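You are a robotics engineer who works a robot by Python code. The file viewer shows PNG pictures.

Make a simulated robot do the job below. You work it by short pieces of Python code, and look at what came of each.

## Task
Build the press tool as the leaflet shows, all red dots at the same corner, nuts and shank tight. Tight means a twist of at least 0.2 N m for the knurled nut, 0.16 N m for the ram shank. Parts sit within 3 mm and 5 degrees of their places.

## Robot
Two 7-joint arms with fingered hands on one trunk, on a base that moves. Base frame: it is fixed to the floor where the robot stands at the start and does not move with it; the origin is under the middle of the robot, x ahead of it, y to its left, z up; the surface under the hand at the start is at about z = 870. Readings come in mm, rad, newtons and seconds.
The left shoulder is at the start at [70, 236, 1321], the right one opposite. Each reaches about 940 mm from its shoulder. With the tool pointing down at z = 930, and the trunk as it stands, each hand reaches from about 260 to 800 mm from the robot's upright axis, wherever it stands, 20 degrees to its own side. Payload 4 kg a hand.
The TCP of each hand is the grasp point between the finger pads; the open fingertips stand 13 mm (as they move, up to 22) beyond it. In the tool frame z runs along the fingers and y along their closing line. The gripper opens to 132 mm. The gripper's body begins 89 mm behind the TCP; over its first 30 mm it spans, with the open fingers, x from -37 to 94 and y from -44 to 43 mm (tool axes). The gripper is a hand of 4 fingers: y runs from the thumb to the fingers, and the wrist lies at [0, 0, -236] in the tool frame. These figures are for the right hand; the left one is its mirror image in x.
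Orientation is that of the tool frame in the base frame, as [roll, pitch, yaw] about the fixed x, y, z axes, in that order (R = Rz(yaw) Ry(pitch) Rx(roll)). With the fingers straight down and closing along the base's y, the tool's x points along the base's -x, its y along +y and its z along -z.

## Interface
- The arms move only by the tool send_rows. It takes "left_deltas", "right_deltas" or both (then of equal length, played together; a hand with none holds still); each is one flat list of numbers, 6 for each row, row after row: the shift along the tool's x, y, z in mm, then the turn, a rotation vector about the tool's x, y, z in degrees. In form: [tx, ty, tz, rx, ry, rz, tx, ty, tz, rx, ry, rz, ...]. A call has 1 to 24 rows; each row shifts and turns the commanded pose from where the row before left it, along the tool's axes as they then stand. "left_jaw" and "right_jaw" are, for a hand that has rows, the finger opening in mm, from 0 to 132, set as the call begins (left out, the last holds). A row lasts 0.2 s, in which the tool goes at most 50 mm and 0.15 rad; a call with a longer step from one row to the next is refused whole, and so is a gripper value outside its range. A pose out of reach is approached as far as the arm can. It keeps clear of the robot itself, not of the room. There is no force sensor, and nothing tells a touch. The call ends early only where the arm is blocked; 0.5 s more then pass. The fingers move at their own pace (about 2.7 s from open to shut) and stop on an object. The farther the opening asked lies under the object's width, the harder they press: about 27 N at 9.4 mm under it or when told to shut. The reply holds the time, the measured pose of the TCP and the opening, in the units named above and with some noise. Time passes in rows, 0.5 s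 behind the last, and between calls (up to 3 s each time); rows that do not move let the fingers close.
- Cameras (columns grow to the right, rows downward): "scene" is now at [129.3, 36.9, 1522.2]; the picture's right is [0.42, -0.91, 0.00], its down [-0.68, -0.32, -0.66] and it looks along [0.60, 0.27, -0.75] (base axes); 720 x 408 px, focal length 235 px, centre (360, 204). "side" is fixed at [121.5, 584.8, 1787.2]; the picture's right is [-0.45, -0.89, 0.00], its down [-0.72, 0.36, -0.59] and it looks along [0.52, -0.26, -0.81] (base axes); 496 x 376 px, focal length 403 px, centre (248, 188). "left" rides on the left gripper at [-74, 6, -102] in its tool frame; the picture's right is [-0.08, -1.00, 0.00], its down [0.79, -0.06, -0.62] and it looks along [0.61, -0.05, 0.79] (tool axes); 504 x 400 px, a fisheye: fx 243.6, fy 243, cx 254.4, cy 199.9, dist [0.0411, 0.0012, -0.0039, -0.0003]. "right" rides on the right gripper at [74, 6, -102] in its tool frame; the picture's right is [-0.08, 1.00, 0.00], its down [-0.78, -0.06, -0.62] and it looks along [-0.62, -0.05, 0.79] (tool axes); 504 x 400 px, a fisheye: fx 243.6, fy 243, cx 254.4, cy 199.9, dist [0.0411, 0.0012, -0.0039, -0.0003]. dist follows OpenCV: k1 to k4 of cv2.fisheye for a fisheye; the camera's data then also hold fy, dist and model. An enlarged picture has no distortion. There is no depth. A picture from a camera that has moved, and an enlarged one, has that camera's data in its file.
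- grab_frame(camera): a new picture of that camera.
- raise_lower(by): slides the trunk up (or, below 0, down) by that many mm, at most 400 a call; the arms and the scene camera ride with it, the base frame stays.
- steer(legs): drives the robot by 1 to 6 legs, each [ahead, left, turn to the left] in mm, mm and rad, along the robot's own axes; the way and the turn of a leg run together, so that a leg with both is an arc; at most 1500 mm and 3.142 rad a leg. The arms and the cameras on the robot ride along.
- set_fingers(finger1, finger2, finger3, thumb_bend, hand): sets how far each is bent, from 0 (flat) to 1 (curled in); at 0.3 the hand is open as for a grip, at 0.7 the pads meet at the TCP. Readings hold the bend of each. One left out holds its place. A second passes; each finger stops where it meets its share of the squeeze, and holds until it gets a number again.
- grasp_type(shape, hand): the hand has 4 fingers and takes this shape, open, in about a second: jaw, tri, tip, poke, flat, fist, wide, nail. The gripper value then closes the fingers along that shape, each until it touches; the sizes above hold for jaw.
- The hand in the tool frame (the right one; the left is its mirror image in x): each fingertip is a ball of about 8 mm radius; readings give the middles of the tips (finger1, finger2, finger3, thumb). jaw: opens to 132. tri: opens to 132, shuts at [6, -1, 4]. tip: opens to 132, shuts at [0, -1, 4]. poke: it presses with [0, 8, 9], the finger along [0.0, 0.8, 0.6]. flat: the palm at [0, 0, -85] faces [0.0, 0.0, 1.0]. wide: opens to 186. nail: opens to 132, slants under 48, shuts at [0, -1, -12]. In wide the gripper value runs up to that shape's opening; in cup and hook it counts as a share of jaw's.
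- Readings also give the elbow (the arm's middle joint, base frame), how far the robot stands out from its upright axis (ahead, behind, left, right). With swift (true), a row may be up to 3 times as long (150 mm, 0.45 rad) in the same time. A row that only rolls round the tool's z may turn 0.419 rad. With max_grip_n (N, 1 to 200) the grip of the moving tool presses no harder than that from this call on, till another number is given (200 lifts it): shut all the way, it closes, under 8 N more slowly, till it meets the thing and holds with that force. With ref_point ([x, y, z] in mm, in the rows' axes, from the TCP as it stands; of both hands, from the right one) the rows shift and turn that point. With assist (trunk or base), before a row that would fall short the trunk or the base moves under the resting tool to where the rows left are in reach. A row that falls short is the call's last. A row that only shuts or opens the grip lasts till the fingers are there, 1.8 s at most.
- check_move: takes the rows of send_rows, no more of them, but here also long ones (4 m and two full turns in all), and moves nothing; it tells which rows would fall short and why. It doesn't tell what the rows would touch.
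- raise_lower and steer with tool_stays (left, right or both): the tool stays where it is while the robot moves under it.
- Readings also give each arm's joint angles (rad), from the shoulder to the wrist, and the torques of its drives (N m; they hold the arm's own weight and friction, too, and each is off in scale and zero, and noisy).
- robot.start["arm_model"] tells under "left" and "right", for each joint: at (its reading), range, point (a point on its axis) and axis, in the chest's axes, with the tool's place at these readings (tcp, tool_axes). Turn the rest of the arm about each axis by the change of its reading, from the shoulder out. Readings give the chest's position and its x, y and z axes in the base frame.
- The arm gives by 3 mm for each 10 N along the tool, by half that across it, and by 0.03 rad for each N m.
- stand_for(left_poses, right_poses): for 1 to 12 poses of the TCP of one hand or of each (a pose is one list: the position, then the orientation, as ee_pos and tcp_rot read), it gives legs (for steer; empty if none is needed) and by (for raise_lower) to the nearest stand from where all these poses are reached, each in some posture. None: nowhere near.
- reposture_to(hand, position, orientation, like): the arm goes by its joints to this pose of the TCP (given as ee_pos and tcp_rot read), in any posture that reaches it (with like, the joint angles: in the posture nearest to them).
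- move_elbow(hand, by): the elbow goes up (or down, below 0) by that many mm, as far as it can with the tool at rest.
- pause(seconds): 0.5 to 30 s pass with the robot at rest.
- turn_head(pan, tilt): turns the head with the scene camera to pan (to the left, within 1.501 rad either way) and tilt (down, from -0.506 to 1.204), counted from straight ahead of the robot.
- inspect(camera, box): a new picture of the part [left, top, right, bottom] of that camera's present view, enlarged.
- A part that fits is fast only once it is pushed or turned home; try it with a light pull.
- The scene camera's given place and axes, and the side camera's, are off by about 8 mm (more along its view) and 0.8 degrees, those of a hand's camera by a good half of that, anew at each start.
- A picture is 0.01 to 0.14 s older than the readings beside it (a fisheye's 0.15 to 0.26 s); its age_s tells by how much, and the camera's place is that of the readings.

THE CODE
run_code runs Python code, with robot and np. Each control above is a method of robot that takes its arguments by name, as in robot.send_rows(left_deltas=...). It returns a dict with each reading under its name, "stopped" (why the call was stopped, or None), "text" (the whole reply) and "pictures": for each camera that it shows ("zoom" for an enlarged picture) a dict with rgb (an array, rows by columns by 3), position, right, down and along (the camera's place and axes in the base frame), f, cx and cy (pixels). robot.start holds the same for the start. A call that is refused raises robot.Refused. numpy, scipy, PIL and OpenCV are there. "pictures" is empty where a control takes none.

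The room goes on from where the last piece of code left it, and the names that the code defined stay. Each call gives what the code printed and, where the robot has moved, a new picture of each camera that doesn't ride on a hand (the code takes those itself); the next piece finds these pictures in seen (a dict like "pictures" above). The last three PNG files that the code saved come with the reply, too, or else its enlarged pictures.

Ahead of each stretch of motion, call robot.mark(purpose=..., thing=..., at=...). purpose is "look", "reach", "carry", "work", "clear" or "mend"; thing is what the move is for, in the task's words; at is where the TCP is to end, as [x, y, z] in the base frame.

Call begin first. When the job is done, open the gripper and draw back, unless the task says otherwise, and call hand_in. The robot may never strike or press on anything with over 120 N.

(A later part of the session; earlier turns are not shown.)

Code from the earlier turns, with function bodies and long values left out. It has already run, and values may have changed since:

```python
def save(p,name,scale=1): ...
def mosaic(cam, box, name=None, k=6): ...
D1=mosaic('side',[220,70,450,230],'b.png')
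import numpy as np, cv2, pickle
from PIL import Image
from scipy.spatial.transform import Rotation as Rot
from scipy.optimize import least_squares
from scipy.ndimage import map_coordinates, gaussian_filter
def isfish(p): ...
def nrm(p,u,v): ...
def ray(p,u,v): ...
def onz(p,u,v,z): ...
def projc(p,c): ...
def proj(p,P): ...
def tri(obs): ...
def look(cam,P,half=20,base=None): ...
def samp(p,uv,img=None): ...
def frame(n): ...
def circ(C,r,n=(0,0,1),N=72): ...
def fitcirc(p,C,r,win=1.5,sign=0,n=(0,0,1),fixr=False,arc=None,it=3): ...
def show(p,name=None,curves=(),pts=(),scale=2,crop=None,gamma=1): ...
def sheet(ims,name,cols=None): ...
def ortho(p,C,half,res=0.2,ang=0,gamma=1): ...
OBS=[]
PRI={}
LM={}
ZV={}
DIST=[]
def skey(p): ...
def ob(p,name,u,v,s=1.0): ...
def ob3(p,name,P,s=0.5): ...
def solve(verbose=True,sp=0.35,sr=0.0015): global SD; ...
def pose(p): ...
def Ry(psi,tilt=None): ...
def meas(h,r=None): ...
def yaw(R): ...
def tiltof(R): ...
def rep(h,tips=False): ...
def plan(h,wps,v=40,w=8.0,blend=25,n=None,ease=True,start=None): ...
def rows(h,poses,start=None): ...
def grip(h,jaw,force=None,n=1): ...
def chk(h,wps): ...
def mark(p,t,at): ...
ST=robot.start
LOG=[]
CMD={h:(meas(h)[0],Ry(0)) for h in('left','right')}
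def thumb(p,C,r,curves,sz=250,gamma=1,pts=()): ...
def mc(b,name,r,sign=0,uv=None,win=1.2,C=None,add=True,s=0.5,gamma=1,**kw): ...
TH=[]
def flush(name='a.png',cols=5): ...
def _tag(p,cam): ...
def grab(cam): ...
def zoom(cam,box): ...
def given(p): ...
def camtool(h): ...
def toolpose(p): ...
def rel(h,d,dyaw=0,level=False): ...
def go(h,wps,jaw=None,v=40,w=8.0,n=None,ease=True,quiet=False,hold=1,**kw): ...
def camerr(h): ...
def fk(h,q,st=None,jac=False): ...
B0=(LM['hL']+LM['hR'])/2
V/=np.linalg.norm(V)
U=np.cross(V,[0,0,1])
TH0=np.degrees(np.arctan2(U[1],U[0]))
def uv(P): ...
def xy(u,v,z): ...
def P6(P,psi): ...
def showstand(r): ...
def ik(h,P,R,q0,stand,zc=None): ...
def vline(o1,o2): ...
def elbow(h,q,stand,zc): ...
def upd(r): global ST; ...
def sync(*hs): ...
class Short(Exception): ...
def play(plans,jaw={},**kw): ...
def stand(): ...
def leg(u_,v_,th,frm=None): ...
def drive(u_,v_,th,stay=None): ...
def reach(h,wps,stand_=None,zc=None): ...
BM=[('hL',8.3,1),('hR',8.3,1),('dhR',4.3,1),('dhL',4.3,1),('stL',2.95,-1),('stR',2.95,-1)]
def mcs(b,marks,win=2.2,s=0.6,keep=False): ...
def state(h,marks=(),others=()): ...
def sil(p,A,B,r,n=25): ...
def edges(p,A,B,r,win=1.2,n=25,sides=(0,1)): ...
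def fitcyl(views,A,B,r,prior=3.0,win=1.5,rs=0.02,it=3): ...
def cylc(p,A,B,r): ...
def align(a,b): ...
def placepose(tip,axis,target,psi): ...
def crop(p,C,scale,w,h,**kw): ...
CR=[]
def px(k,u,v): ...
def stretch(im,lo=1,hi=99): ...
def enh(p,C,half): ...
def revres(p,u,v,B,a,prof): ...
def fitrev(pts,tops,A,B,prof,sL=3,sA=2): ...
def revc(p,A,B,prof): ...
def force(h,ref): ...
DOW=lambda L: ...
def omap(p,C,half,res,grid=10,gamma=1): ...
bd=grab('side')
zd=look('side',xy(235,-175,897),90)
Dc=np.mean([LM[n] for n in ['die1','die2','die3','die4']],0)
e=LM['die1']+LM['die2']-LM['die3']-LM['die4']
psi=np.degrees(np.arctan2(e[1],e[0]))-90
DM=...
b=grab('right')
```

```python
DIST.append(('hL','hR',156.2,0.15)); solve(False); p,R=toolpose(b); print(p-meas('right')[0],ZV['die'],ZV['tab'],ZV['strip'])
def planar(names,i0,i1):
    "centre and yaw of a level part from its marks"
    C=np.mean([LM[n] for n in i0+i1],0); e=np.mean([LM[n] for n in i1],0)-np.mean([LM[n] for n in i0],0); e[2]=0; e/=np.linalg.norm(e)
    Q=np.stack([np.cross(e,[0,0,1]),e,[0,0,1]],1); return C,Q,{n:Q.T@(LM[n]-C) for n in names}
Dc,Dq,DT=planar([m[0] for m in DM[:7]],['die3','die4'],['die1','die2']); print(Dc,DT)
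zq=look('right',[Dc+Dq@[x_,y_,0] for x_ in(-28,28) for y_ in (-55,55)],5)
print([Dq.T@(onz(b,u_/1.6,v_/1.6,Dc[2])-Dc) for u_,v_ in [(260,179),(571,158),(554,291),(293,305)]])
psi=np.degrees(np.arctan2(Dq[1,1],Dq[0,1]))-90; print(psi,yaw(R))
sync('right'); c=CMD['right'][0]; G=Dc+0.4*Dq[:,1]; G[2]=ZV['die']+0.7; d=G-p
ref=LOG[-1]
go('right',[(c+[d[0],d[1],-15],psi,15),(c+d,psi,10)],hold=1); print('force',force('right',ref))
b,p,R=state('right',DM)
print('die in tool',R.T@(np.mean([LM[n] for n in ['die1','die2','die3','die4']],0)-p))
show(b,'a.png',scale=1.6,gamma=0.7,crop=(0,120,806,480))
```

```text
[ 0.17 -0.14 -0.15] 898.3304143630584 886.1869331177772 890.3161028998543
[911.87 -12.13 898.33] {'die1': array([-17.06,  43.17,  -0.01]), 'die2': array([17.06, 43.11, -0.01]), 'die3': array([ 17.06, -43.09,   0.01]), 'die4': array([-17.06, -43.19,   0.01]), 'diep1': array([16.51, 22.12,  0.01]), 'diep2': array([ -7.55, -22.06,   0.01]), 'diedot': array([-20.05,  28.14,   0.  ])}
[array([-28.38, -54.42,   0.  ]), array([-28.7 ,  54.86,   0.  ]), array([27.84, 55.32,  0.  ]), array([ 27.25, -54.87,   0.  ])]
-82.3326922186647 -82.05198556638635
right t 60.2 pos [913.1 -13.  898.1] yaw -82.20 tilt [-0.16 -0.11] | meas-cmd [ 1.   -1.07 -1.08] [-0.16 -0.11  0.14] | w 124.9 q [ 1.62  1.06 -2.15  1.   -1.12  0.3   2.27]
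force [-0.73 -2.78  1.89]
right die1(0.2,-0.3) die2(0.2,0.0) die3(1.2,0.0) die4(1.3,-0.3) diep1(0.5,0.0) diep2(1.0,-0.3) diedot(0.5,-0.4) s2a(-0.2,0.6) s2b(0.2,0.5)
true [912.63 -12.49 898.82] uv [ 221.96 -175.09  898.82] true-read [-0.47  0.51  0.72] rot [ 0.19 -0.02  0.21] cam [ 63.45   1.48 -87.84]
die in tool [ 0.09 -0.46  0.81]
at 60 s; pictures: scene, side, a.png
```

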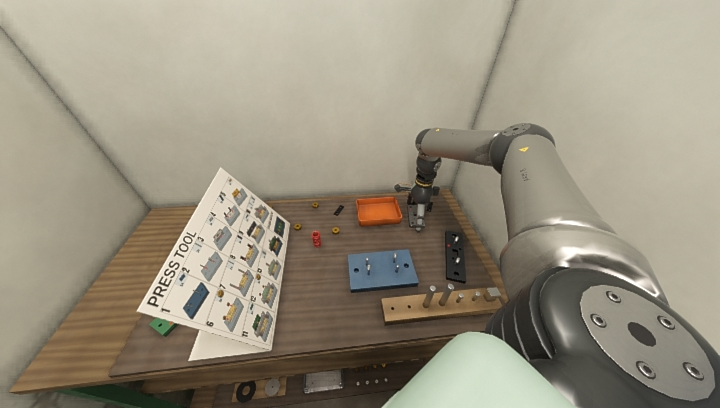

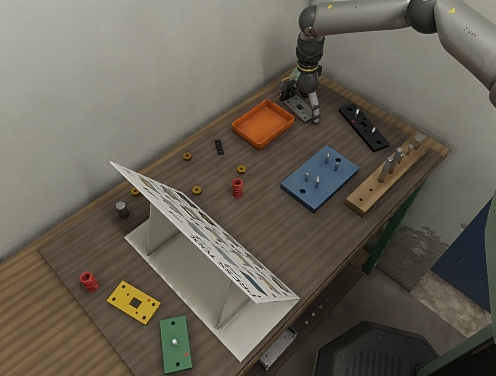

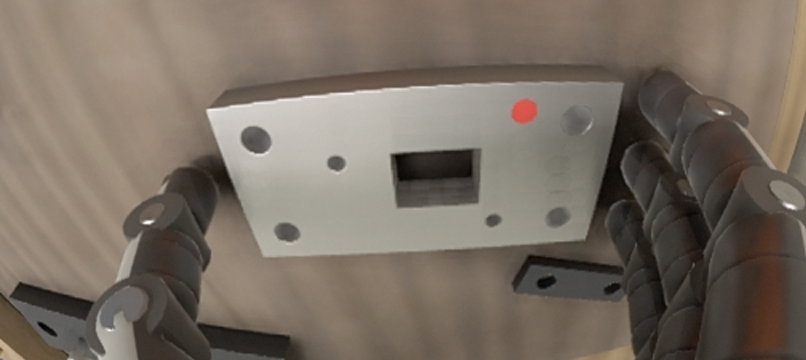

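```python
Dc,Dq,DT=planar([m[0] for m in DM[:7]],['die3','die4'],['die1','die2'])
zq=look('right',Dc+Dq@[-28,-50,-6],12)
cv=[np.array([Dc+Dq@[-28,-55,-t],Dc+Dq@[-28,-30,-t]]) for t in (0,12,14,16)]
i1=show(zq,None,curves=cv,scale=1.2,gamma=0.7)
c,Rc=CMD['right']
play({'right':[(c+[0,0,-0.8],Rc)]*2+[(c+[0,0,-0.8],Rc)]*2},{'right':98}); rep('right',True); print('force',force('right',ref))
b=grab('right')
sheet([i1,show(b,None,scale=1.6,gamma=0.7,crop=(0,60,806,480))],'a.png')
```

```text
right t 62.1 pos [912.8 -12.1 898.6] yaw -82.20 tilt [-0.17 -0.  ] | meas-cmd [ 0.7  -0.17  0.22] [-0.17 -0.    0.14] | w 103.8 q [ 1.62  1.06 -2.16  0.99 -1.12  0.3   2.27]
  tips [[22.5, 60.1, 5.3], [-0.3, 60.2, 4.9], [-22.9, 60.4, 5.3], [-0.4, -62.2, 4.0]] bend [0.39, 0.39, 0.39, 0.38]
force [-2.8  -2.86  0.16]
at 62 s; pictures: scene, side, a.png
```

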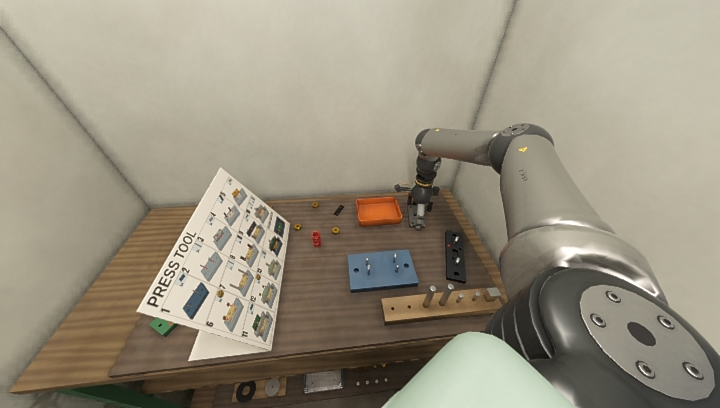

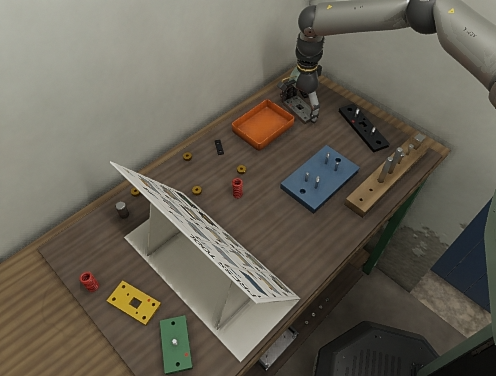

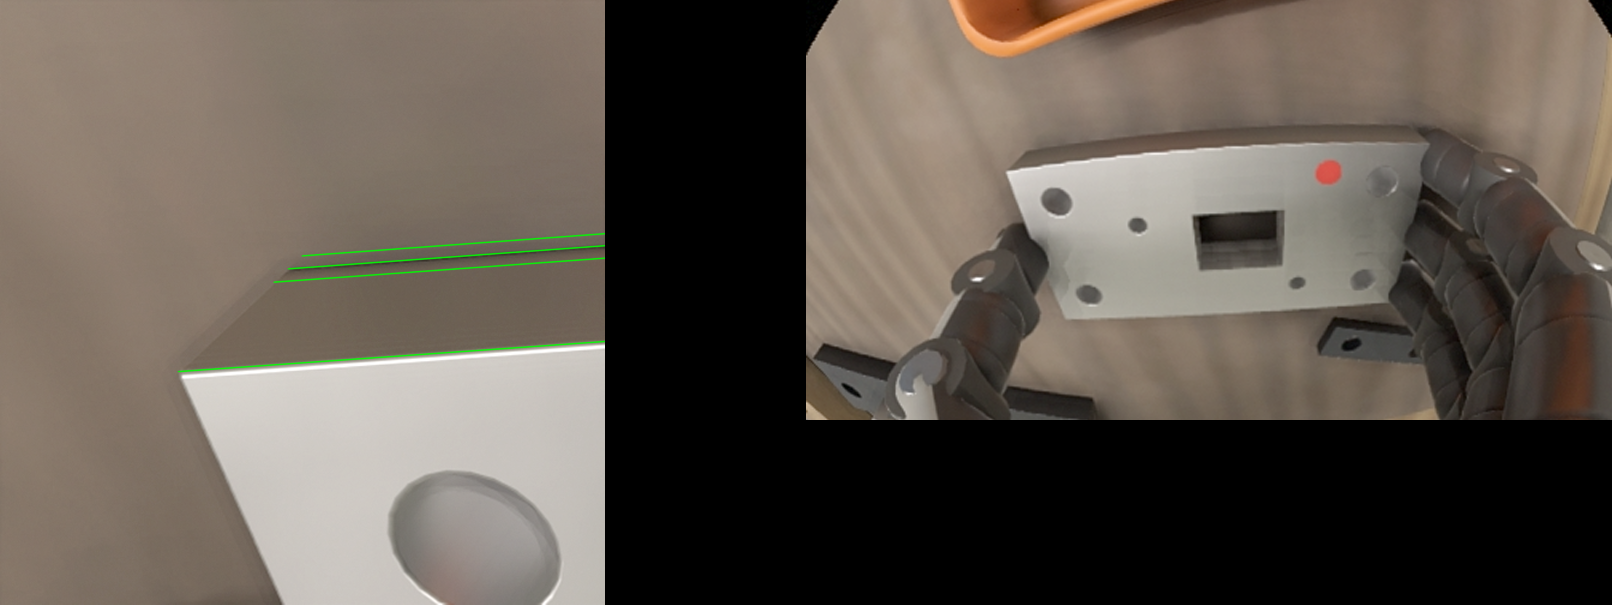

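```python
lib11=r'''
def fitline(p,P0,P1,nrm_,win=1.5,n=24,sign=0):
    "straight edge P0-P1, searched along nrm_; returns its ends, rms"
    img=gaussian_filter(p['rgb'].astype(np.float32),(0.8,0.8,0)); t=np.linspace(0,1,n); P0=np.array(P0,float);P1=np.array(P1,float); nrm_=np.array(nrm_,float)
    for k in range(2):
        ss=np.linspace(-win,win,61); P=(P0+t[:,None]*(P1-P0))[:,None,:]+ss[None,:,None]*nrm_
        G=np.gradient(samp(p,proj(p,P.reshape(-1,3)).reshape(n,-1,2),img),axis=1); g=np.linalg.norm(G,axis=-1) if sign==0 else sign*G.sum(-1)
        j=np.argmax(g[:,1:-1],1)+1; gm=g[np.arange(n),j]
        e=np.array([(lambda w,x:(w*x).sum()/max(w.sum(),1e-9))(np.clip(g[q,max(0,j[q]-6):j[q]+7]-.6*gm[q],0,None),ss[max(0,j[q]-6):j[q]+7]) for q in range(n)])
        s=least_squares(lambda x:e-(x[0]+(x[1]-x[0])*t),[np.median(e)]*2,loss='cauchy',f_scale=0.1)
        P0=P0+s.x[0]*nrm_;P1=P1+s.x[1]*nrm_;win=max(win*.5,.5)
    return P0,P1,float((np.abs(s.fun)<0.15).mean())
def fitcorner(p,C,a,b,win=2.0,l=14):
    "corner C of a face whose edges run along a and b"
    for k in range(2):
        A0,A1,i1=fitline(p,C+2*a,C+l*a,b,win);B0_,B1,i2=fitline(p,C+2*b,C+l*b,a,win)
        s=np.linalg.lstsq(np.stack([A1-A0,-(B1-B0_)],1),B0_-A0,rcond=None)[0];C=A0+s[0]*(A1-A0);win=0.7
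    return C,min(i1,i2)
def inview(b,P,m=10):
    h,w=b['rgb'].shape[:2];u_,v_=proj(b,P)[0]
    return m<u_<w-m and m<v_<h-m and not(isfish(b) and np.hypot(u_-b['cx'],v_-b['cy'])>262)
def corners(b,names=('bFL','bFR','bBL','bBR'),keep=False):
    out=[]
    for n in names:
        if not inview(b,LM[n],15): continue
        a=U*(1 if n[1]=='F' else -1);c=V*(-1 if n[2]=='L' else 1)
        z=look(b['cam'],LM[n]+6*a+6*c,14,b);C,inl=fitcorner(z,LM[n],a,c,2.5);ok=inl>0.8 and np.linalg.norm(C-LM[n])<3.5
        if ok: OBS[:]=[o for o in OBS if not(o['n']==n and o['k']==skey(z))]; ob3(z,n,C,1.0)
        out.append('%s%s(%.1f,%.1f)'%('' if ok else '~',n,*(C-LM[n])[:2]))
        if keep: TH.append(thumb(z,C+4*a+4*c,7,[np.linspace(C+12*a,C,20),np.linspace(C,C+12*c,20)],sz=160))
    print(b['cam'],' '.join(out))
def state(h,marks=(),others=(),cor=(),keep=False):
    b=grab(h); mcs(b,marks,keep=keep)
    if cor: corners(b,cor,keep)
    for cam,mk in others: mcs(grab(cam),mk)
    solve(False); p,R=toolpose(b); pm,Rm=meas(h)
    print('true',p,'uv',uv(p),'true-read',p-pm,'rot',np.degrees(Rot.from_matrix(R@Rm.T).as_rotvec()),'cam',camtool(h)[0])
    return b,p,R
def partpose(b,T,C,Q,win=2.0,sp=3,sr=4,keep=True,passes=2):
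    "pose of a part from its circles. T: name -> (place in the part, radius, sign); C,Q: first guess"
    C=np.array(C,float);Ci,Qi=C.copy(),Q.copy();zs={}
    for k in range(passes):
        ob_=[];ims=[]
        for n,(t,r,sg) in T.items():
            P=C+Q@t
            if not inview(b,P): continue
            if n not in zs: zs[n]=look(b['cam'],P,r*1.5+5,b)
            z=zs[n];C2,r2,e,inl=fitcirc(z,P,r,win if k==0 else 0.8,sg,n=Q[:,2])
            ok=inl>0.7 and abs(r2-r)<0.35
            if ok: o=pose(z)[0];ob_.append((n,np.array(t),o,(C2-o)/np.linalg.norm(C2-o),r2))
            im=thumb(z,C2,r2,[circ(C2,r2,Q[:,2])],sz=130);cv2.putText(im,n+('' if ok else ' X'),(3,15),0,0.45,(255,255,0),1);ims.append(im)
        def f(x):
            Q1=Rot.from_rotvec(x[3:]/50).as_matrix()@Qi;out=[]
            for n,t,o,d,_ in ob_:
                w=Ci+x[:3]+Q1@t-o;out+=list((w-d*(w@d))/0.06)
            return np.r_[out,x[:3]/sp,np.degrees(x[3:]/50)/sr]
        s=least_squares(f,np.zeros(6),loss='soft_l1',f_scale=2);C=Ci+s.x[:3];Q=Rot.from_rotvec(s.x[3:]/50).as_matrix()@Qi
    sd=np.sqrt(np.diag(np.linalg.inv(s.jac.T@s.jac)))
    print('part',[(o[0],round(o[4],2),round(float(np.linalg.norm(s.fun[3*i:3*i+3])*.06),2)) for i,o in enumerate(ob_)],'sd',sd[:3].round(2),np.degrees(sd[3:]/50).round(2))
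    if keep: TH.extend(ims)
    return C,Q
def toolfor(p,R,C,Q,Ct,Qt):
    "tool pose that brings the held part from C,Q to Ct,Qt"
    D=Qt@Q.T; return np.array(Ct)+D@(p-C),D@R
def cmdfor(h,p,R,pt,Rt):
    "command that moves the tool from its true pose p,R to pt,Rt"
    c,Rc=CMD[h]; return c+(pt-p),Rt@R.T@Rc
def offs(C,Q,Ct,Qt):
    d=C-Ct;w=np.degrees(Rot.from_matrix(Q@Qt.T).as_rotvec());print('part off: u %.2f v %.2f z %.2f | about u %.2f v %.2f z %.2f'%(d@U,d@V,d[2],w@U,w@V,w[2]))
def baseframe():
    global B0,U,V,TH0,QB
    B0=(LM['hL']+LM['hR'])/2; V=LM['hL']-LM['hR']; V[2]=0; V/=np.linalg.norm(V); U=np.cross(V,[0,0,1]); TH0=np.degrees(np.arctan2(U[1],U[0])); QB=np.stack([U,V,[0,0,1]],1)
'''
open('lib11.py','w').write(lib11); exec(lib11); baseframe()
print([(n,uv(LM[n])) for n in ['stL','stR','dhL','dhR']])
TDIE={n:(DT[n],r_,sg) for n,r_,sg in DM[:7]}
inh=(R.T@(Dc-p),R.T@Dq)
mark('carry','die plate',B0+[0,0,14])
sync('right'); c=CMD['right'][0]
H=B0+[0,0,46+14+8]
go('right',[(c+[0,0,20],None,10),(c+[-8,0,70],psi+5,22),(xy(110,-80,990),TH0-45),(H+[0,0,4],TH0),(H,TH0,10)],hold=3)
b,p,R=state('right',BM[:2],cor=('bFL','bFR'),keep=True)
Dc,Dq=partpose(b,TDIE,p+R@inh[0],R@inh[1],win=2.5); flush('b.png',11)
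offs(Dc,Dq,B0+[0,0,14],QB); print('in tool',R.T@(Dc-p),inh[0])
show(b,'a.png',scale=1.6,gamma=0.8,crop=(0,0,806,480))
```

```text
[('stL', array([-16.99,  42.93, 951.59])), ('stR', array([ 17.01, -43.04, 951.58])), ('dhL', array([ 17.01,  43.03, 906.31])), ('dhR', array([-17.  , -43.1 , 906.32]))]
right t 66.7 pos [646.9  85.5 972.9] yaw 17.85 tilt [0.18 0.12] | meas-cmd [-0.51  1.04 -1.41] [ 0.18  0.12 -0.24] | w 103.5 q [ 1.92  1.2  -2.12  2.14 -1.31 -0.02  1.43]
right ~hL(-0.9,0.5) ~hR(1.7,0.6)
right bFL(0.7,0.8) bFR(0.2,1.1)
true [646.58  84.89 973.1 ] uv [ -0.65   0.67 973.1 ] true-read [-0.32 -0.61  0.2 ] rot [0.02 0.09 0.19] cam [ 63.47   1.47 -87.83]
part [('die1', 4.52, 0.01), ('die2', 4.44, 0.03), ('die3', 4.41, 0.01), ('die4', 4.46, 0.06), ('diep1', 2.66, 0.03), ('diep2', 2.67, 0.08), ('diedot', 3.49, 0.03)] sd [0.04 0.04 0.06] [0.11 0.14 0.07]
part off: u -1.27 v -1.44 z 53.06 | about u 0.35 v -0.16 z -0.29
in tool [ 0.62 -2.1  -0.28] [ 0.09 -0.46  0.81]
at 67 s; pictures: scene, side, b.png, a.png
```

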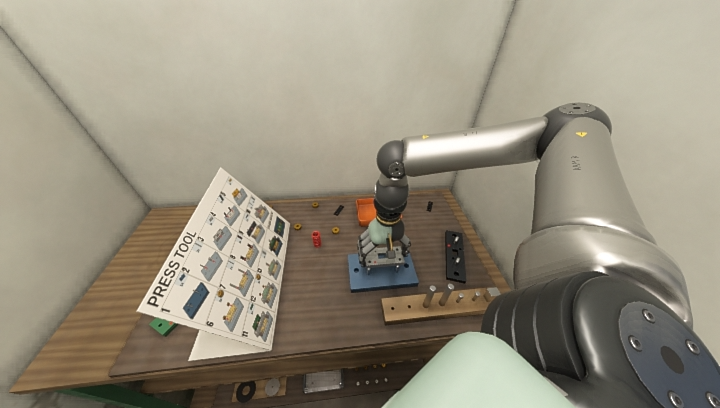

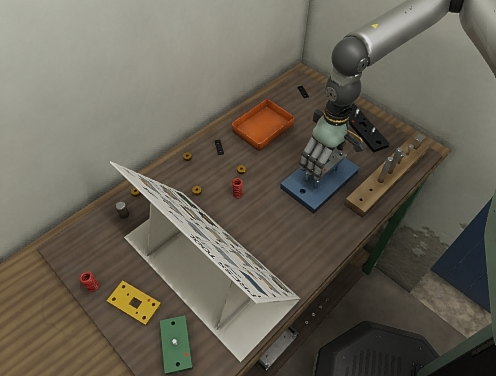

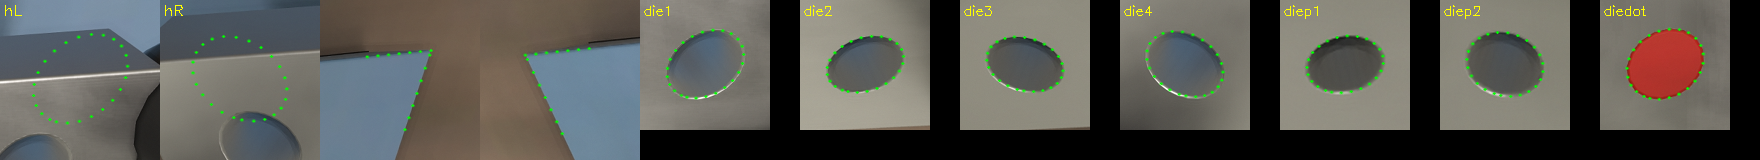

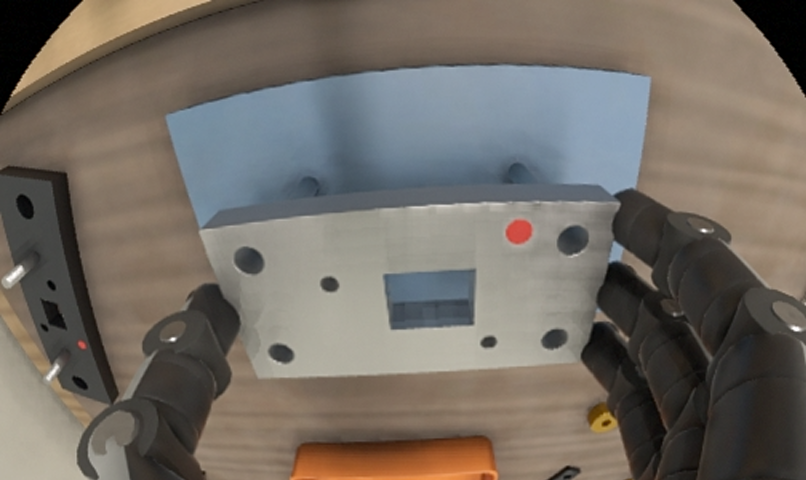

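```python
inh=(R.T@(Dc-p),R.T@Dq)
for cam in ('scene','side'):
    bb=grab(cam); mcs(bb,BM[:2]); corners(bb)
solve(False); baseframe(); print([(n,uv(LM[n]).round(2)) for n in ['bFL','bFR','bBL','bBR','stL','stR']])
p,R=toolpose(b); Dc,Dq=p+R@inh[0],R@inh[1]; offs(Dc,Dq,B0+[0,0,14],QB)
ims=[]
for n in ('stL','dhR'):
    F=np.r_[LM[n][:2],B0[2]]; zq=look('right',F,10); ims.append(crop(enh(zq,F,7),F,1.3,400,330,curves=[circ(F,4.0 if n=='stL' else 4.3)]))
F=LM['stL']; zs=look('scene',F,10); ims.append(crop(zs,F,5,400,330,curves=[circ(F,2.95)]+[circ(Dc+Dq@DT['die1'],4.45)]))
sheet(ims,'a.png')
```

```text
scene hL(-0.9,0.8) hR(-1.1,0.8)
scene bFL(-1.4,0.2) ~bFR(-1.6,0.2) ~bBL(-1.1,0.9) ~bBR(2.2,0.2)
side hL(-0.1,0.0) ~hR(-1.6,-1.0)
side ~bFL(-0.6,-0.7) ~bFR(-0.8,-0.9) ~bBL(0.0,0.1) ~bBR(1.6,1.4)
[('bFL', array([-59.41, 100.23, 906.26])), ('bFR', array([-59.07, -99.57, 906.26])), ('bBL', array([ 59.74,  99.99, 906.27])), ('bBR', array([ 59.78, -99.69, 906.27])), ('stL', array([-16.99,  42.93, 951.55])), ('stR', array([ 17.01, -43.04, 951.54]))]
part off: u -1.38 v -1.52 z 53.04 | about u 0.35 v -0.16 z -0.28
at 67 s; pictures: a.png
```

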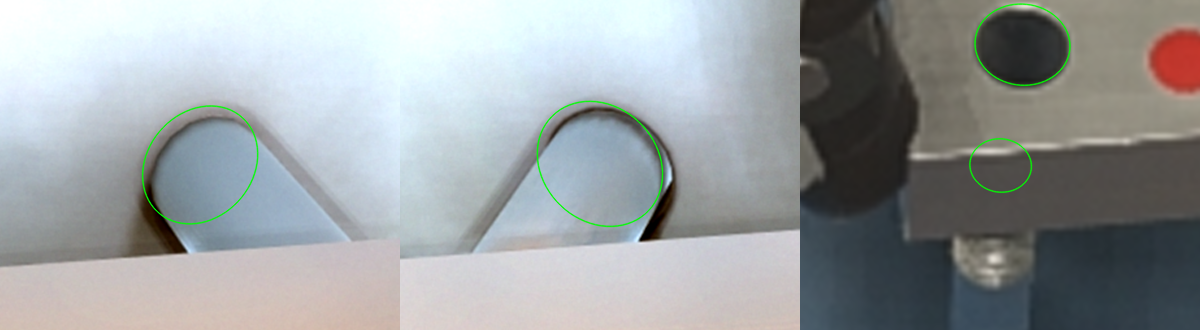

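```python
def pin_base():
    for n,(u_,v_,z_) in dict(hL=(0,78.1,0),hR=(0,-78.1,0),dhL=(17,43.05,0),dhR=(-17,-43.05,0),stL=(-17,43.05,45.2),stR=(17,-43.05,45.2),stLf=(-17,43.05,0),stRf=(17,-43.05,0)).items():
        LM[n]=xy(u_,v_,B0[2]+z_); PRI[n]=(LM[n].copy(),0.04)
pin_base()
for k,n,sh in [(-3,'stLf',(7,8)),(-2,'dhR',(9,7))]:
    pc,s_,x0,y0=CR[k]; u_,v_=proj(pc,LM[n])[0]; ob(pc,n,u_+sh[0]/s_,v_+sh[1]/s_,0.7)
solve(False); print([(n,uv(LM[n]).round(2)) for n in ['bFL','bFR']])
p,R=toolpose(b); Dc,Dq=p+R@inh[0],R@inh[1]; offs(Dc,Dq,B0+[0,0,14],QB)
def lower(h,p,R,C,Q,Ct,Qt,zs,hold=2):
    "first row squares the part up over its place, the rest lower it to these heights of its top"
    ps=[]
    for z_ in zs: ps.append(cmdfor(h,p,R,*toolfor(p,R,C,Q,np.r_[Ct[:2],z_],Qt)))
    ref=LOG[-1]; play({h:ps+[ps[-1]]*hold}); rep(h); print('force',force(h,ref))
z0=B0[2]+45.2+14
lower('right',p,R,Dc,Dq,B0,QB,[z0+6,z0+3,z0+1,z0-1,z0-3.5,z0-6.5])
b,p,R=state('right',cor=('bFL','bFR'))
Dc,Dq=partpose(b,TDIE,p+R@inh[0],R@inh[1],win=2.5); flush('b.png',11)
offs(Dc,Dq,B0+[0,0,14],QB); print('in tool',R.T@(Dc-p),inh[0])
```

```text
[('bFL', array([-59.84,  99.84, 906.25])), ('bFR', array([-59.5 , -99.9 , 906.28]))]
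part off: u -1.81 v -2.02 z 52.93 | about u 0.36 v -0.15 z -0.27
right t 68.4 pos [648.   87.  959.5] yaw 18.03 tilt [-0.19  0.3 ] | meas-cmd [-0.49  0.06 -0.57] [ 0.19  0.27 -0.34] | w 103.5 q [ 1.88  1.18 -2.13  2.11 -1.28 -0.03  1.42]
force [ 0.49 -1.17  2.79]
right 
right bFL(-0.3,-0.4) ~bFR(-0.3,-0.6)
true [648.26  87.26 959.61] uv [  1.66   2.35 959.61] true-read [0.26 0.26 0.11] rot [-0.14 -0.05  0.14] cam [ 63.57   1.5  -87.82]
part [('die1', 4.53, 0.02), ('die2', 4.43, 0.04), ('die3', 4.4, 0.05), ('die4', 4.44, 0.01), ('diep1', 2.66, 0.03), ('diep2', 2.67, 0.07), ('diedot', 3.48, 0.04)] sd [0.04 0.04 0.06] [0.11 0.14 0.07]
part off: u 0.87 v 0.20 z 39.72 | about u -0.09 v 0.89 z -0.10
in tool [ 0.79 -2.15 -0.36] [ 0.62 -2.1  -0.28]
at 68 s; pictures: scene, side, b.png
```

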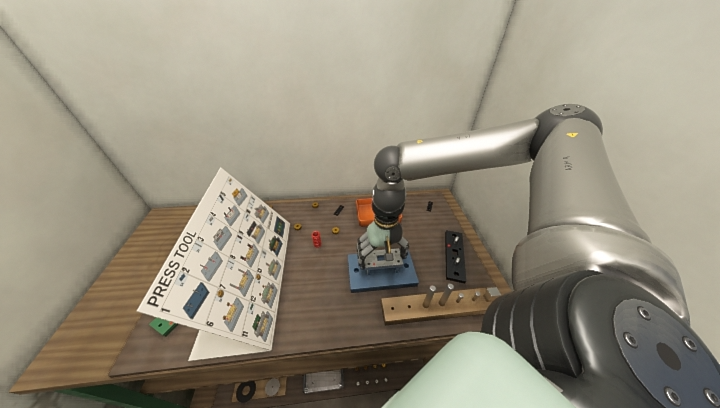

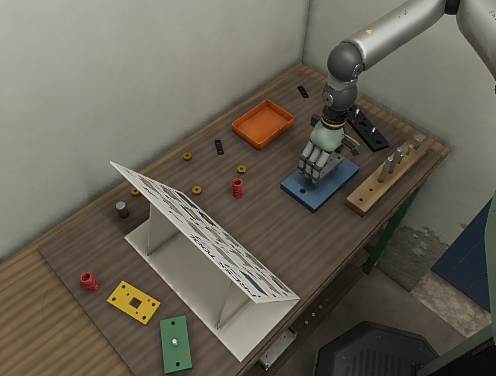

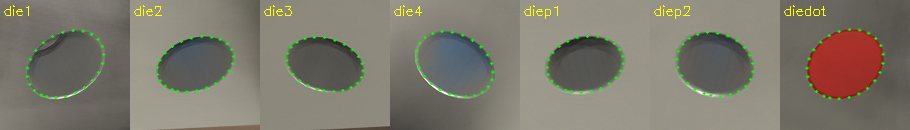

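```python
inh=(R.T@(Dc-p),R.T@Dq)
z0=B0[2]+14
lower('right',p,R,Dc-0.3*U,Rot.from_rotvec(-np.radians(0.3)*V).as_matrix()@Dq,B0,QB,[z0+37,z0+34,z0+31,z0+28,z0+24],hold=1)
b,p,R=state('right',cor=('bFL','bFR'))
Dc,Dq=partpose(b,TDIE,p+R@inh[0],R@inh[1],win=2.5,keep=False)
offs(Dc,Dq,B0+[0,0,14],QB); print('in tool',R.T@(Dc-p),inh[0])
if abs(Dc[2]-z0-24)<2.5 and np.linalg.norm(R.T@(Dc-p)-inh[0])<1:
    c,Rc=CMD['right']; ref=LOG[-1]; dz=z0-Dc[2]
    play({'right':[(c+[0,0,f*dz],Rc) for f in (.15,.35,.55,.75,.9,1,1.04,1.04)]}); rep('right',True); print('force',force('right',ref))
    b,p,R=state('right',BM[:2],cor=('bFL','bFR'))
    Dc,Dq=partpose(b,TDIE,p+R@inh[0],R@inh[1],win=2.5,keep=False)
    offs(Dc,Dq,B0+[0,0,14],QB); print('in tool',R.T@(Dc-p),inh[0])
show(b,'a.png',scale=1.6,gamma=0.8,crop=(0,0,806,480))
```

```text
right t 70.1 pos [648.   88.1 948.5] yaw 18.25 tilt [ 0.06 -0.46] | meas-cmd [-0.01  1.53  4.14] [ 0.18  0.04 -0.21] | w 102.4 q [ 1.85  1.17 -2.13  2.1  -1.25 -0.07  1.41]
force [ -1.65   0.78 -10.85]
right 
right bFL(0.2,0.2) bFR(-0.0,0.3)
true [647.93  87.93 948.6 ] uv [  1.55   3.1  948.6 ] true-read [-0.07 -0.17  0.1 ] rot [ 0.06 -0.04  0.12] cam [ 63.57   1.49 -87.83]
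part [('die1', 4.45, 0.05), ('die2', 4.42, 0.08), ('die3', 4.43, 0.1), ('die4', 4.39, 0.02), ('diep1', 2.66, 0.03), ('diep2', 2.66, 0.06), ('diedot', 3.48, 0.03)] sd [0.05 0.04 0.06] [0.11 0.14 0.08]
part off: u 0.94 v 0.15 z 29.54 | about u 0.01 v -0.04 z 0.08
in tool [ 0.61 -2.94 -1.22] [ 0.79 -2.15 -0.36]
at 70 s; pictures: scene, side, a.png
```

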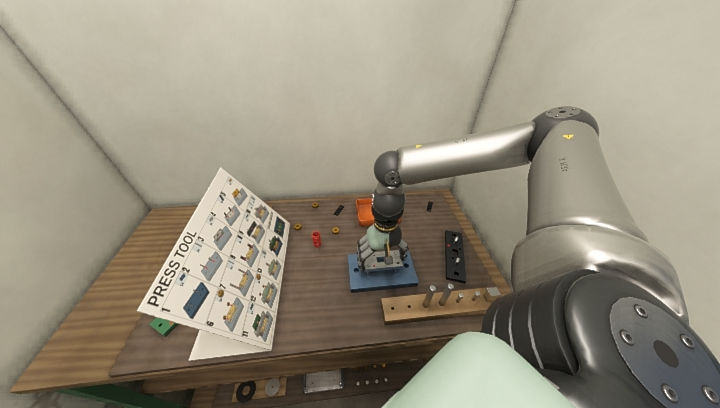

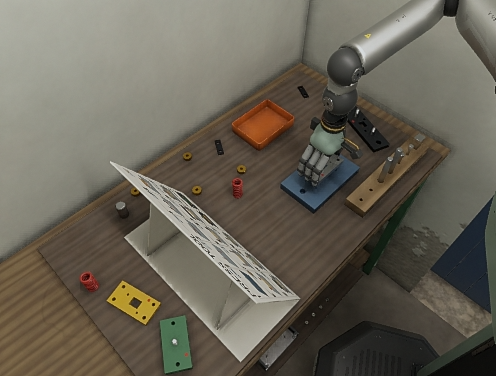

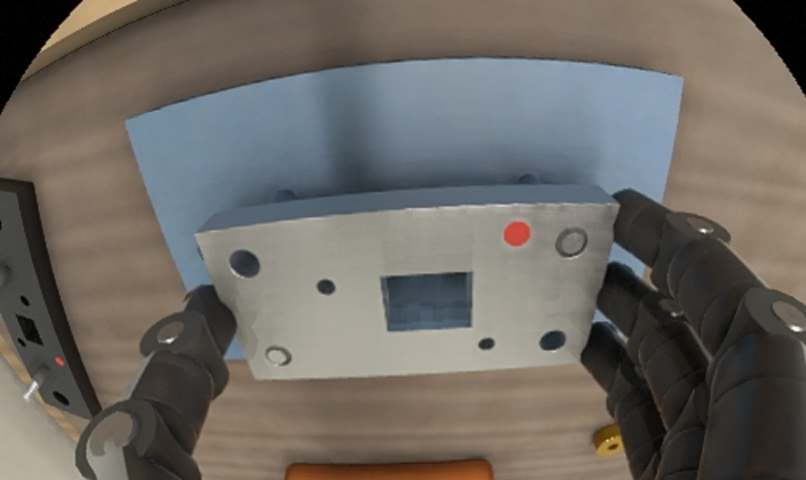

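```python
ims=[]
for n in ('die1','die3','die4','die2'):
    P=Dc+Dq@DT[n]; zq=look('right',P,9); ims.append(crop(enh(zq,P,6),P,0.9,330,330,curves=[circ(P,4.45)]+([circ(LM['stL' if n=='die1' else 'stR'],2.95)] if n in('die1','die3') else [])))
for cam,n,sc in (('scene','dhR',5),('side','dhL',7),('side','dhR',7),('scene','stLf',5)):
    P=LM[n]+[0,0,20]; zq=look(cam,P,10); ims.append(crop(enh(zq,P,12),P,sc,330,330,curves=cylc(zq,LM[n],LM[n]+[0,0,31.5],3.9)))
sheet(ims,'a.png',4)
```

```text
at 70 s; pictures: a.png
```

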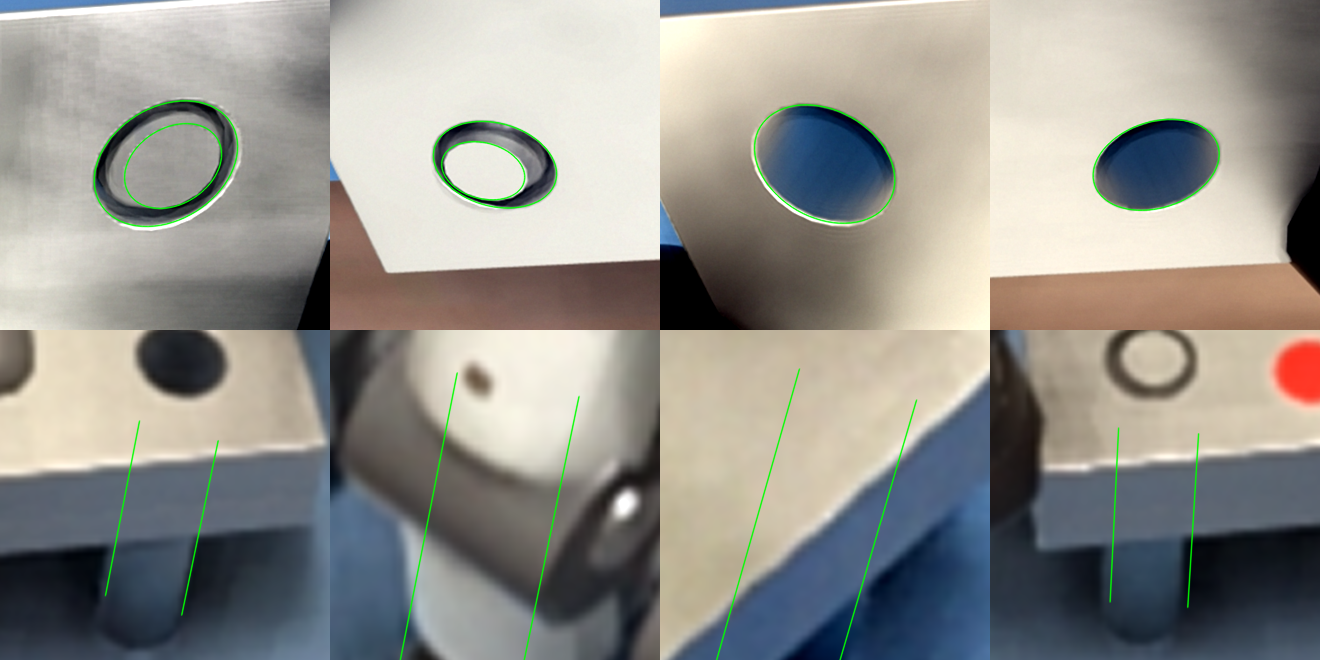

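```python
mark('work','die plate',B0+[0,0,14])
c,Rc=CMD['right']; c0=c-1.0*U-0.9*V
ps=[(c+[0,0,3.5]-0.4*U-0.4*V,Rc),(c0+[0,0,3.5],Rc),(c0-0.5*U+[0,0,2.5],Rc),(c0+0.3*V+[0,0,1.5],Rc),(c0+[0,0,0.5],Rc),(c0,Rc),(c0,Rc)]
ref=LOG[-2]; play({'right':ps}); rep('right'); print('force',force('right',ref))
b,p,R=state('right',BM[4:],cor=('bFL','bFR'))
Dc,Dq=partpose(b,{k:v for k,v in TDIE.items() if k not in('die1','die3')},p+R@inh[0],R@inh[1],win=2.5,keep=False)
offs(Dc,Dq,B0+[0,0,14],QB); print('in tool',R.T@(Dc-p),inh[0])
```

```text
right t 71.6 pos [647.2  86.1 943.6] yaw 18.19 tilt [-0.2  -0.43] | meas-cmd [-0.14  0.7  -0.76] [-0.08  0.08 -0.27] | w 102.4 q [ 1.84  1.18 -2.14  2.1  -1.25 -0.07  1.41]
force [-1.05 -4.02  0.58]
right stL(-0.4,-1.3) stR(-1.0,-0.2)
right bFL(0.3,-1.4) bFR(-0.2,0.0)
true [647.07  86.61 944.67] uv [  0.32   2.11 944.67] true-read [-0.13  0.51  1.07] rot [0.18 0.01 0.13] cam [ 63.59   1.51 -87.89]
part [('die2', 4.41, 0.05), ('die4', 4.47, 0.05), ('diep1', 2.64, 0.03), ('diep2', 2.65, 0.05), ('diedot', 3.48, 0.03)] sd [0.06 0.05 0.08] [0.17 0.31 0.11]
part off: u -0.25 v -0.41 z 24.93 | about u -0.23 v -0.84 z 0.03
in tool [ 0.58 -2.51 -0.52] [ 0.79 -2.15 -0.36]
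at 72 s; pictures: scene, side, 456_zoom.png, 457_zoom.png, 458_zoom.png
```

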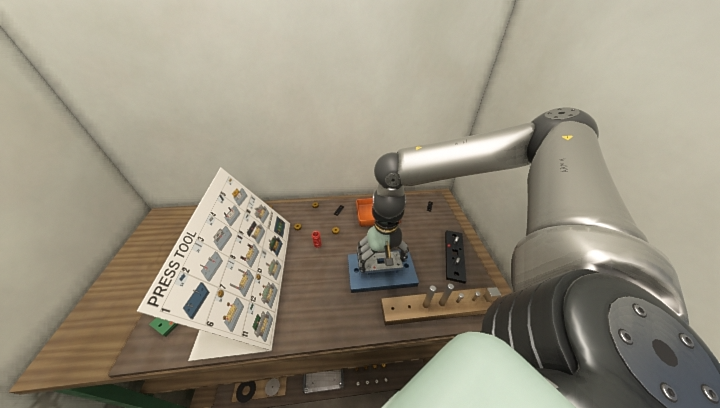

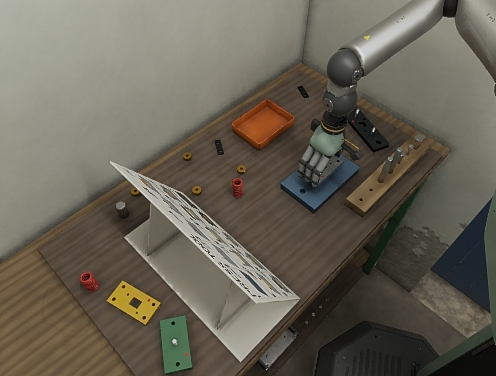

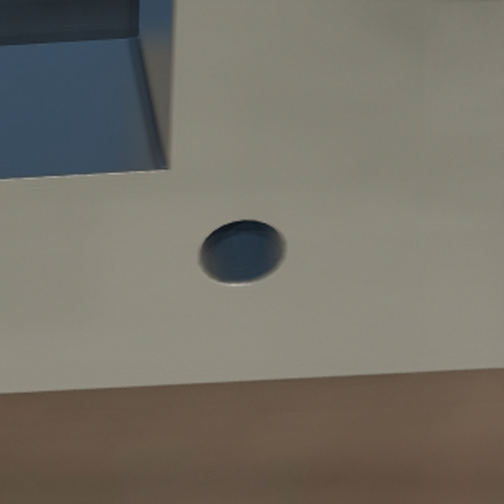

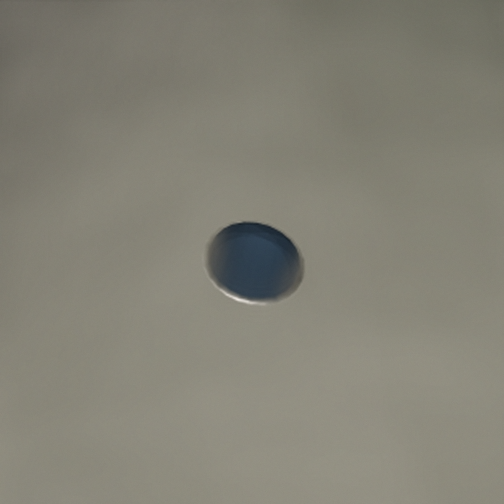

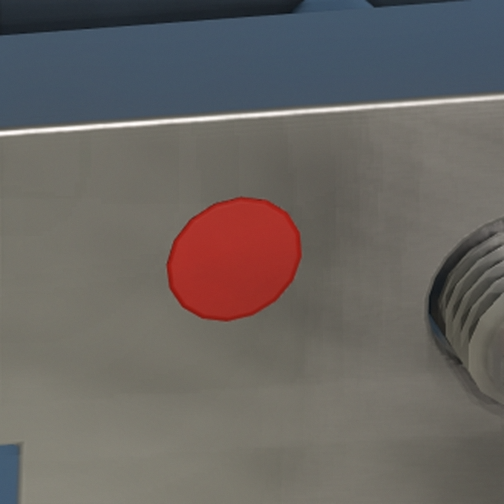

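```python
def nopic(): Image.fromarray(np.zeros((8,8,3),np.uint8)).save('n.png')
mark('carry','die plate',B0+[0,0,14])
c,Rc=CMD['right']; ref=LOG[-1]; dz=z0-Dc[2]; Rn=Rot.from_rotvec(np.radians(0.5)*V).as_matrix()@Rc
play({'right':[(c+[0,0,f*dz],Rn) for f in (.12,.3,.5,.7,.86,.97,1.04,1.04)]}); rep('right',True); print('force',force('right',ref))
b,p,R=state('right',BM[:2]+BM[4:],cor=('bFL','bFR'))
Dc,Dq=partpose(b,{k:v for k,v in TDIE.items() if k.startswith('diep') or k=='diedot'},p+R@inh[0],R@inh[1],win=2.5,keep=False,sp=1.5,sr=1)
offs(Dc,Dq,B0+[0,0,14],QB); print('in tool',R.T@(Dc-p),inh[0])
show(b,'a.png',scale=1.6,gamma=0.8,crop=(0,60,806,440))
```

```text
right t 73.3 pos [646.7  86.5 919.5] yaw 18.25 tilt [-0.1   0.03] | meas-cmd [-0.64  1.1   1.06] [ 0.17  0.05 -0.21] | w 102.8 q [ 1.78  1.16 -2.15  2.06 -1.19 -0.1   1.38]
  tips [[23.4, 59.5, 5.6], [-0.6, 59.1, 5.1], [-23.1, 59.6, 4.1], [-0.5, -63.8, 4.1]] bend [0.39, 0.39, 0.39, 0.38]
force [ 0.71 -0.1  -6.69]
right ~hL(1.0,1.0) ~hR(-0.5,0.2) ~stL(-1.7,-1.8) stR(-0.8,0.2)
right bFL(-0.6,-0.1) bFR(-0.6,0.1)
true [647.27  86.4  919.64] uv [  0.44   1.84 919.64] true-read [ 0.57 -0.1   0.14] rot [-0.03  0.15  0.14] cam [ 63.57   1.49 -87.9 ]
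part [('diep1', 2.65, 0.01), ('diep2', 2.66, 0.01), ('diedot', 3.48, 0.01)] sd [0.08 0.06 0.13] [0.31 0.37 0.18]
part off: u -0.03 v -0.46 z -0.30 | about u -0.11 v -0.29 z 0.06
in tool [ 0.48 -2.3  -0.32] [ 0.79 -2.15 -0.36]
at 73 s; pictures: scene, side, a.png
```

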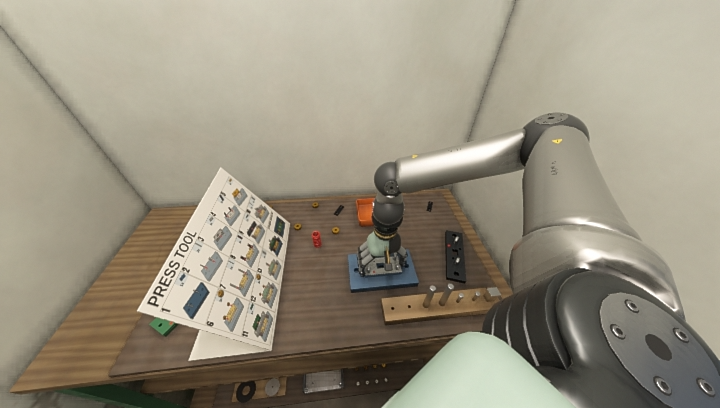

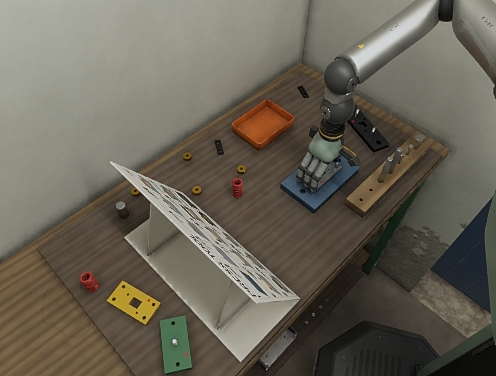

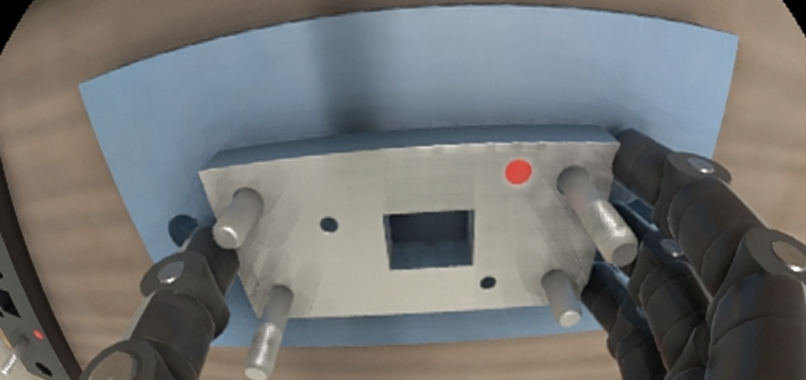

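```python
for n in [m[0] for m in DM[:7]]:
    OBS[:]=[o for o in OBS if o['n']!=n or True]
S2=(LM['s2a']+LM['s2b'])/2; e=LM['s2a']-LM['s2b']; ps2=np.degrees(np.arctan2(e[1],e[0]))+180; print(uv(S2),ps2,np.linalg.norm(e))
for zc in (1322,1260,1220):
    print(zc); q_=ST['right_joint angles']
    reach('right',[(xy(100,-100,990),90),(xy(220,-200,990),140),(S2+[0,0,60],ps2),(S2+[0,0,-12],ps2),(xy(150,-150,970),185),(xy(0,-43,965),TH0+180),(xy(0,-43,915),TH0+180)],None,zc)
nopic()
```

```text
[ 274.07 -249.3   889.87] 171.46406523347616 34.11134768879694
1322
   [ 100. -100.  990.] [ 2.01  1.3  -2.18  1.74 -1.38  0.08 -0.32] miss 0.0 elbow [ -97. -296. 1355.]
   [ 220. -200.  990.] [ 2.03  1.06 -2.52  1.07 -1.18  0.45 -1.61] miss 0.0 elbow [ -59. -235. 1380.]
   [ 274. -249.  950.] [ 1.53  0.79 -2.55  0.29 -1.09  0.92 -2.39] miss 2.0 elbow [ -21. -143. 1285.]
   [ 274. -249.  878.] [ 1.33  0.75 -2.55  0.22 -0.83  0.98 -2.17] miss 3.2 elbow [ -29. -138. 1233.]
   [ 150. -150.  970.] [ 2.1   1.23 -2.43  1.49 -1.23  0.2  -2.17] miss 0.0 elbow [ -88. -282. 1369.]
   [  0. -43. 965.] [ 2.14  1.27 -2.4   2.13 -1.25 -0.01 -1.83] miss 0.0 elbow [ -97. -293. 1368.]
   [  0. -43. 915.] [ 2.01  1.23 -2.43  2.07 -1.11 -0.08 -1.86] miss 0.0 elbow [ -84. -280. 1357.]
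1260
   [ 100. -100.  990.] [ 2.34  1.25 -2.4   1.77 -1.45  0.2  -0.3 ] miss 0.0 elbow [-105. -295. 1331.]
   [ 220. -200.  990.] [ 2.17  1.04 -2.55  1.06 -1.32  0.46 -1.67] miss 0.0 elbow [ -65. -235. 1344.]
   [ 274. -249.  950.] [ 1.69  0.8  -2.55  0.34 -1.27  0.85 -2.52] miss 4.2 elbow [ -20. -148. 1263.]
   [ 274. -249.  878.] [ 1.5   0.78 -2.55  0.29 -1.06  0.93 -2.36] miss 1.9 elbow [ -21. -142. 1216.]
   [ 150. -150.  970.] [ 2.22  1.24 -2.37  1.5  -1.41  0.21 -2.2 ] miss 0.0 elbow [ -96. -288. 1321.]
   [  0. -43. 965.] [ 2.27  1.3  -2.32  2.17 -1.42  0.11 -1.8 ] miss 0.0 elbow [-107. -302. 1317.]
   [  0. -43. 915.] [ 2.16  1.28 -2.37  2.14 -1.29  0.01 -1.82] miss 0.0 elbow [ -99. -296. 1306.]
1220
   [ 100. -100.  990.] [ 2.52  1.19 -2.55  1.77 -1.45  0.29 -0.3 ] miss 4.0 elbow [-110. -289. 1323.]
   [ 220. -200.  990.] [ 2.23  1.01 -2.55  1.02 -1.41  0.48 -1.73] miss 0.0 elbow [ -68. -231. 1320.]
   [ 274. -249.  950.] [ 1.79  0.81 -2.55  0.35 -1.37  0.81 -2.59] miss 6.9 elbow [ -22. -151. 1247.]
   [ 274. -249.  878.] [ 1.61  0.8  -2.55  0.32 -1.18  0.89 -2.46] miss 2.7 elbow [ -20. -146. 1203.]
   [ 150. -150.  970.] [ 2.39  1.2  -2.5   1.5  -1.45  0.28 -2.2 ] miss 0.0 elbow [-101. -285. 1307.]
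   [  0. -43. 965.] [ 2.49  1.26 -2.44  2.19 -1.45  0.22 -1.79] miss 0.0 elbow [-115. -302. 1305.]
   [  0. -43. 915.] [ 2.38  1.26 -2.49  2.17 -1.33  0.11 -1.8 ] miss 0.0 elbow [-107. -298. 1292.]
at 73 s; pictures: n.png
```

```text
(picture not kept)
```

```python
mark('clear','die plate',xy(0,0,975))
sync('right'); c,Rc=CMD['right']
ps=[(c,Rc)]+plan('right',[(c+[0,0,30],None,16),(c+[3,0,56],TH0+3),(xy(100,-90,985),85),(xy(205,-190,975),145)],w=8.5)
play({'right':ps},{'right':120}); rep('right')
mark('reach','guide strip',S2)
r=drive(-526,98,35,'right')
upd(robot.grasp_type(shape='nail',hand='right')); sync('right'); rep('right',True)
go('right',[(S2+[-10,5,55],ps2-3),(S2+[0,0,28],ps2,15)],jaw=28,hold=2)
b=grab('right'); show(b,'a.png',pts=[LM['s2a'],LM['s2b']],scale=1.6,gamma=0.7)
```

```text
right t 79.1 pos [901.1 -33.2 974. ] yaw 144.71 tilt [0.09 0.08] | meas-cmd [-0.2  -0.79 -1.  ] [ 0.09  0.08 -0.29] | w 118.8 q [ 1.94  1.16 -2.31  1.17 -1.26  0.29 -1.69]
stand [-524.93   96.43   35.3 ] [('left', array([-37.6,  -4.8,  -0.5]), array([-708.,  552., 1568.])), ('right', array([0.2, 0.8, 0.1]), array([ -63., -275., 1344.]))]
right t 81.5 pos [901.6 -32.8 973.6] yaw 145.16 tilt [0.07 0.16] | meas-cmd [0. 0. 0.] [0. 0. 0.] | w 131.7 q [ 2.04  1.36 -2.29  1.27 -1.34  0.17 -1.71]
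  tips [[23.2, 98.8, -10.1], [-0.5, 74.2, 5.2], [-23.3, 98.3, -9.3], [-0.1, -75.4, 3.3]] bend [0.05, 0.3, 0.05, 0.29]
right t 83.8 pos [984.  -67.8 918.9] yaw 171.18 tilt [-0.08  0.07] | meas-cmd [-1.37 -0.48  1.03] [-0.08  0.07 -0.29] | w 31.1 q [ 1.59  1.06 -2.29  0.57 -1.14  0.58 -2.42]
  tips [[22.8, 103.2, -12.1], [0.2, 22.8, -11.3], [-22.7, 102.5, -11.5], [0.0, -25.9, -13.8]] bend [0.0, 0.66, 0.02, 0.5]
at 84 s; pictures: scene, side, a.png
```

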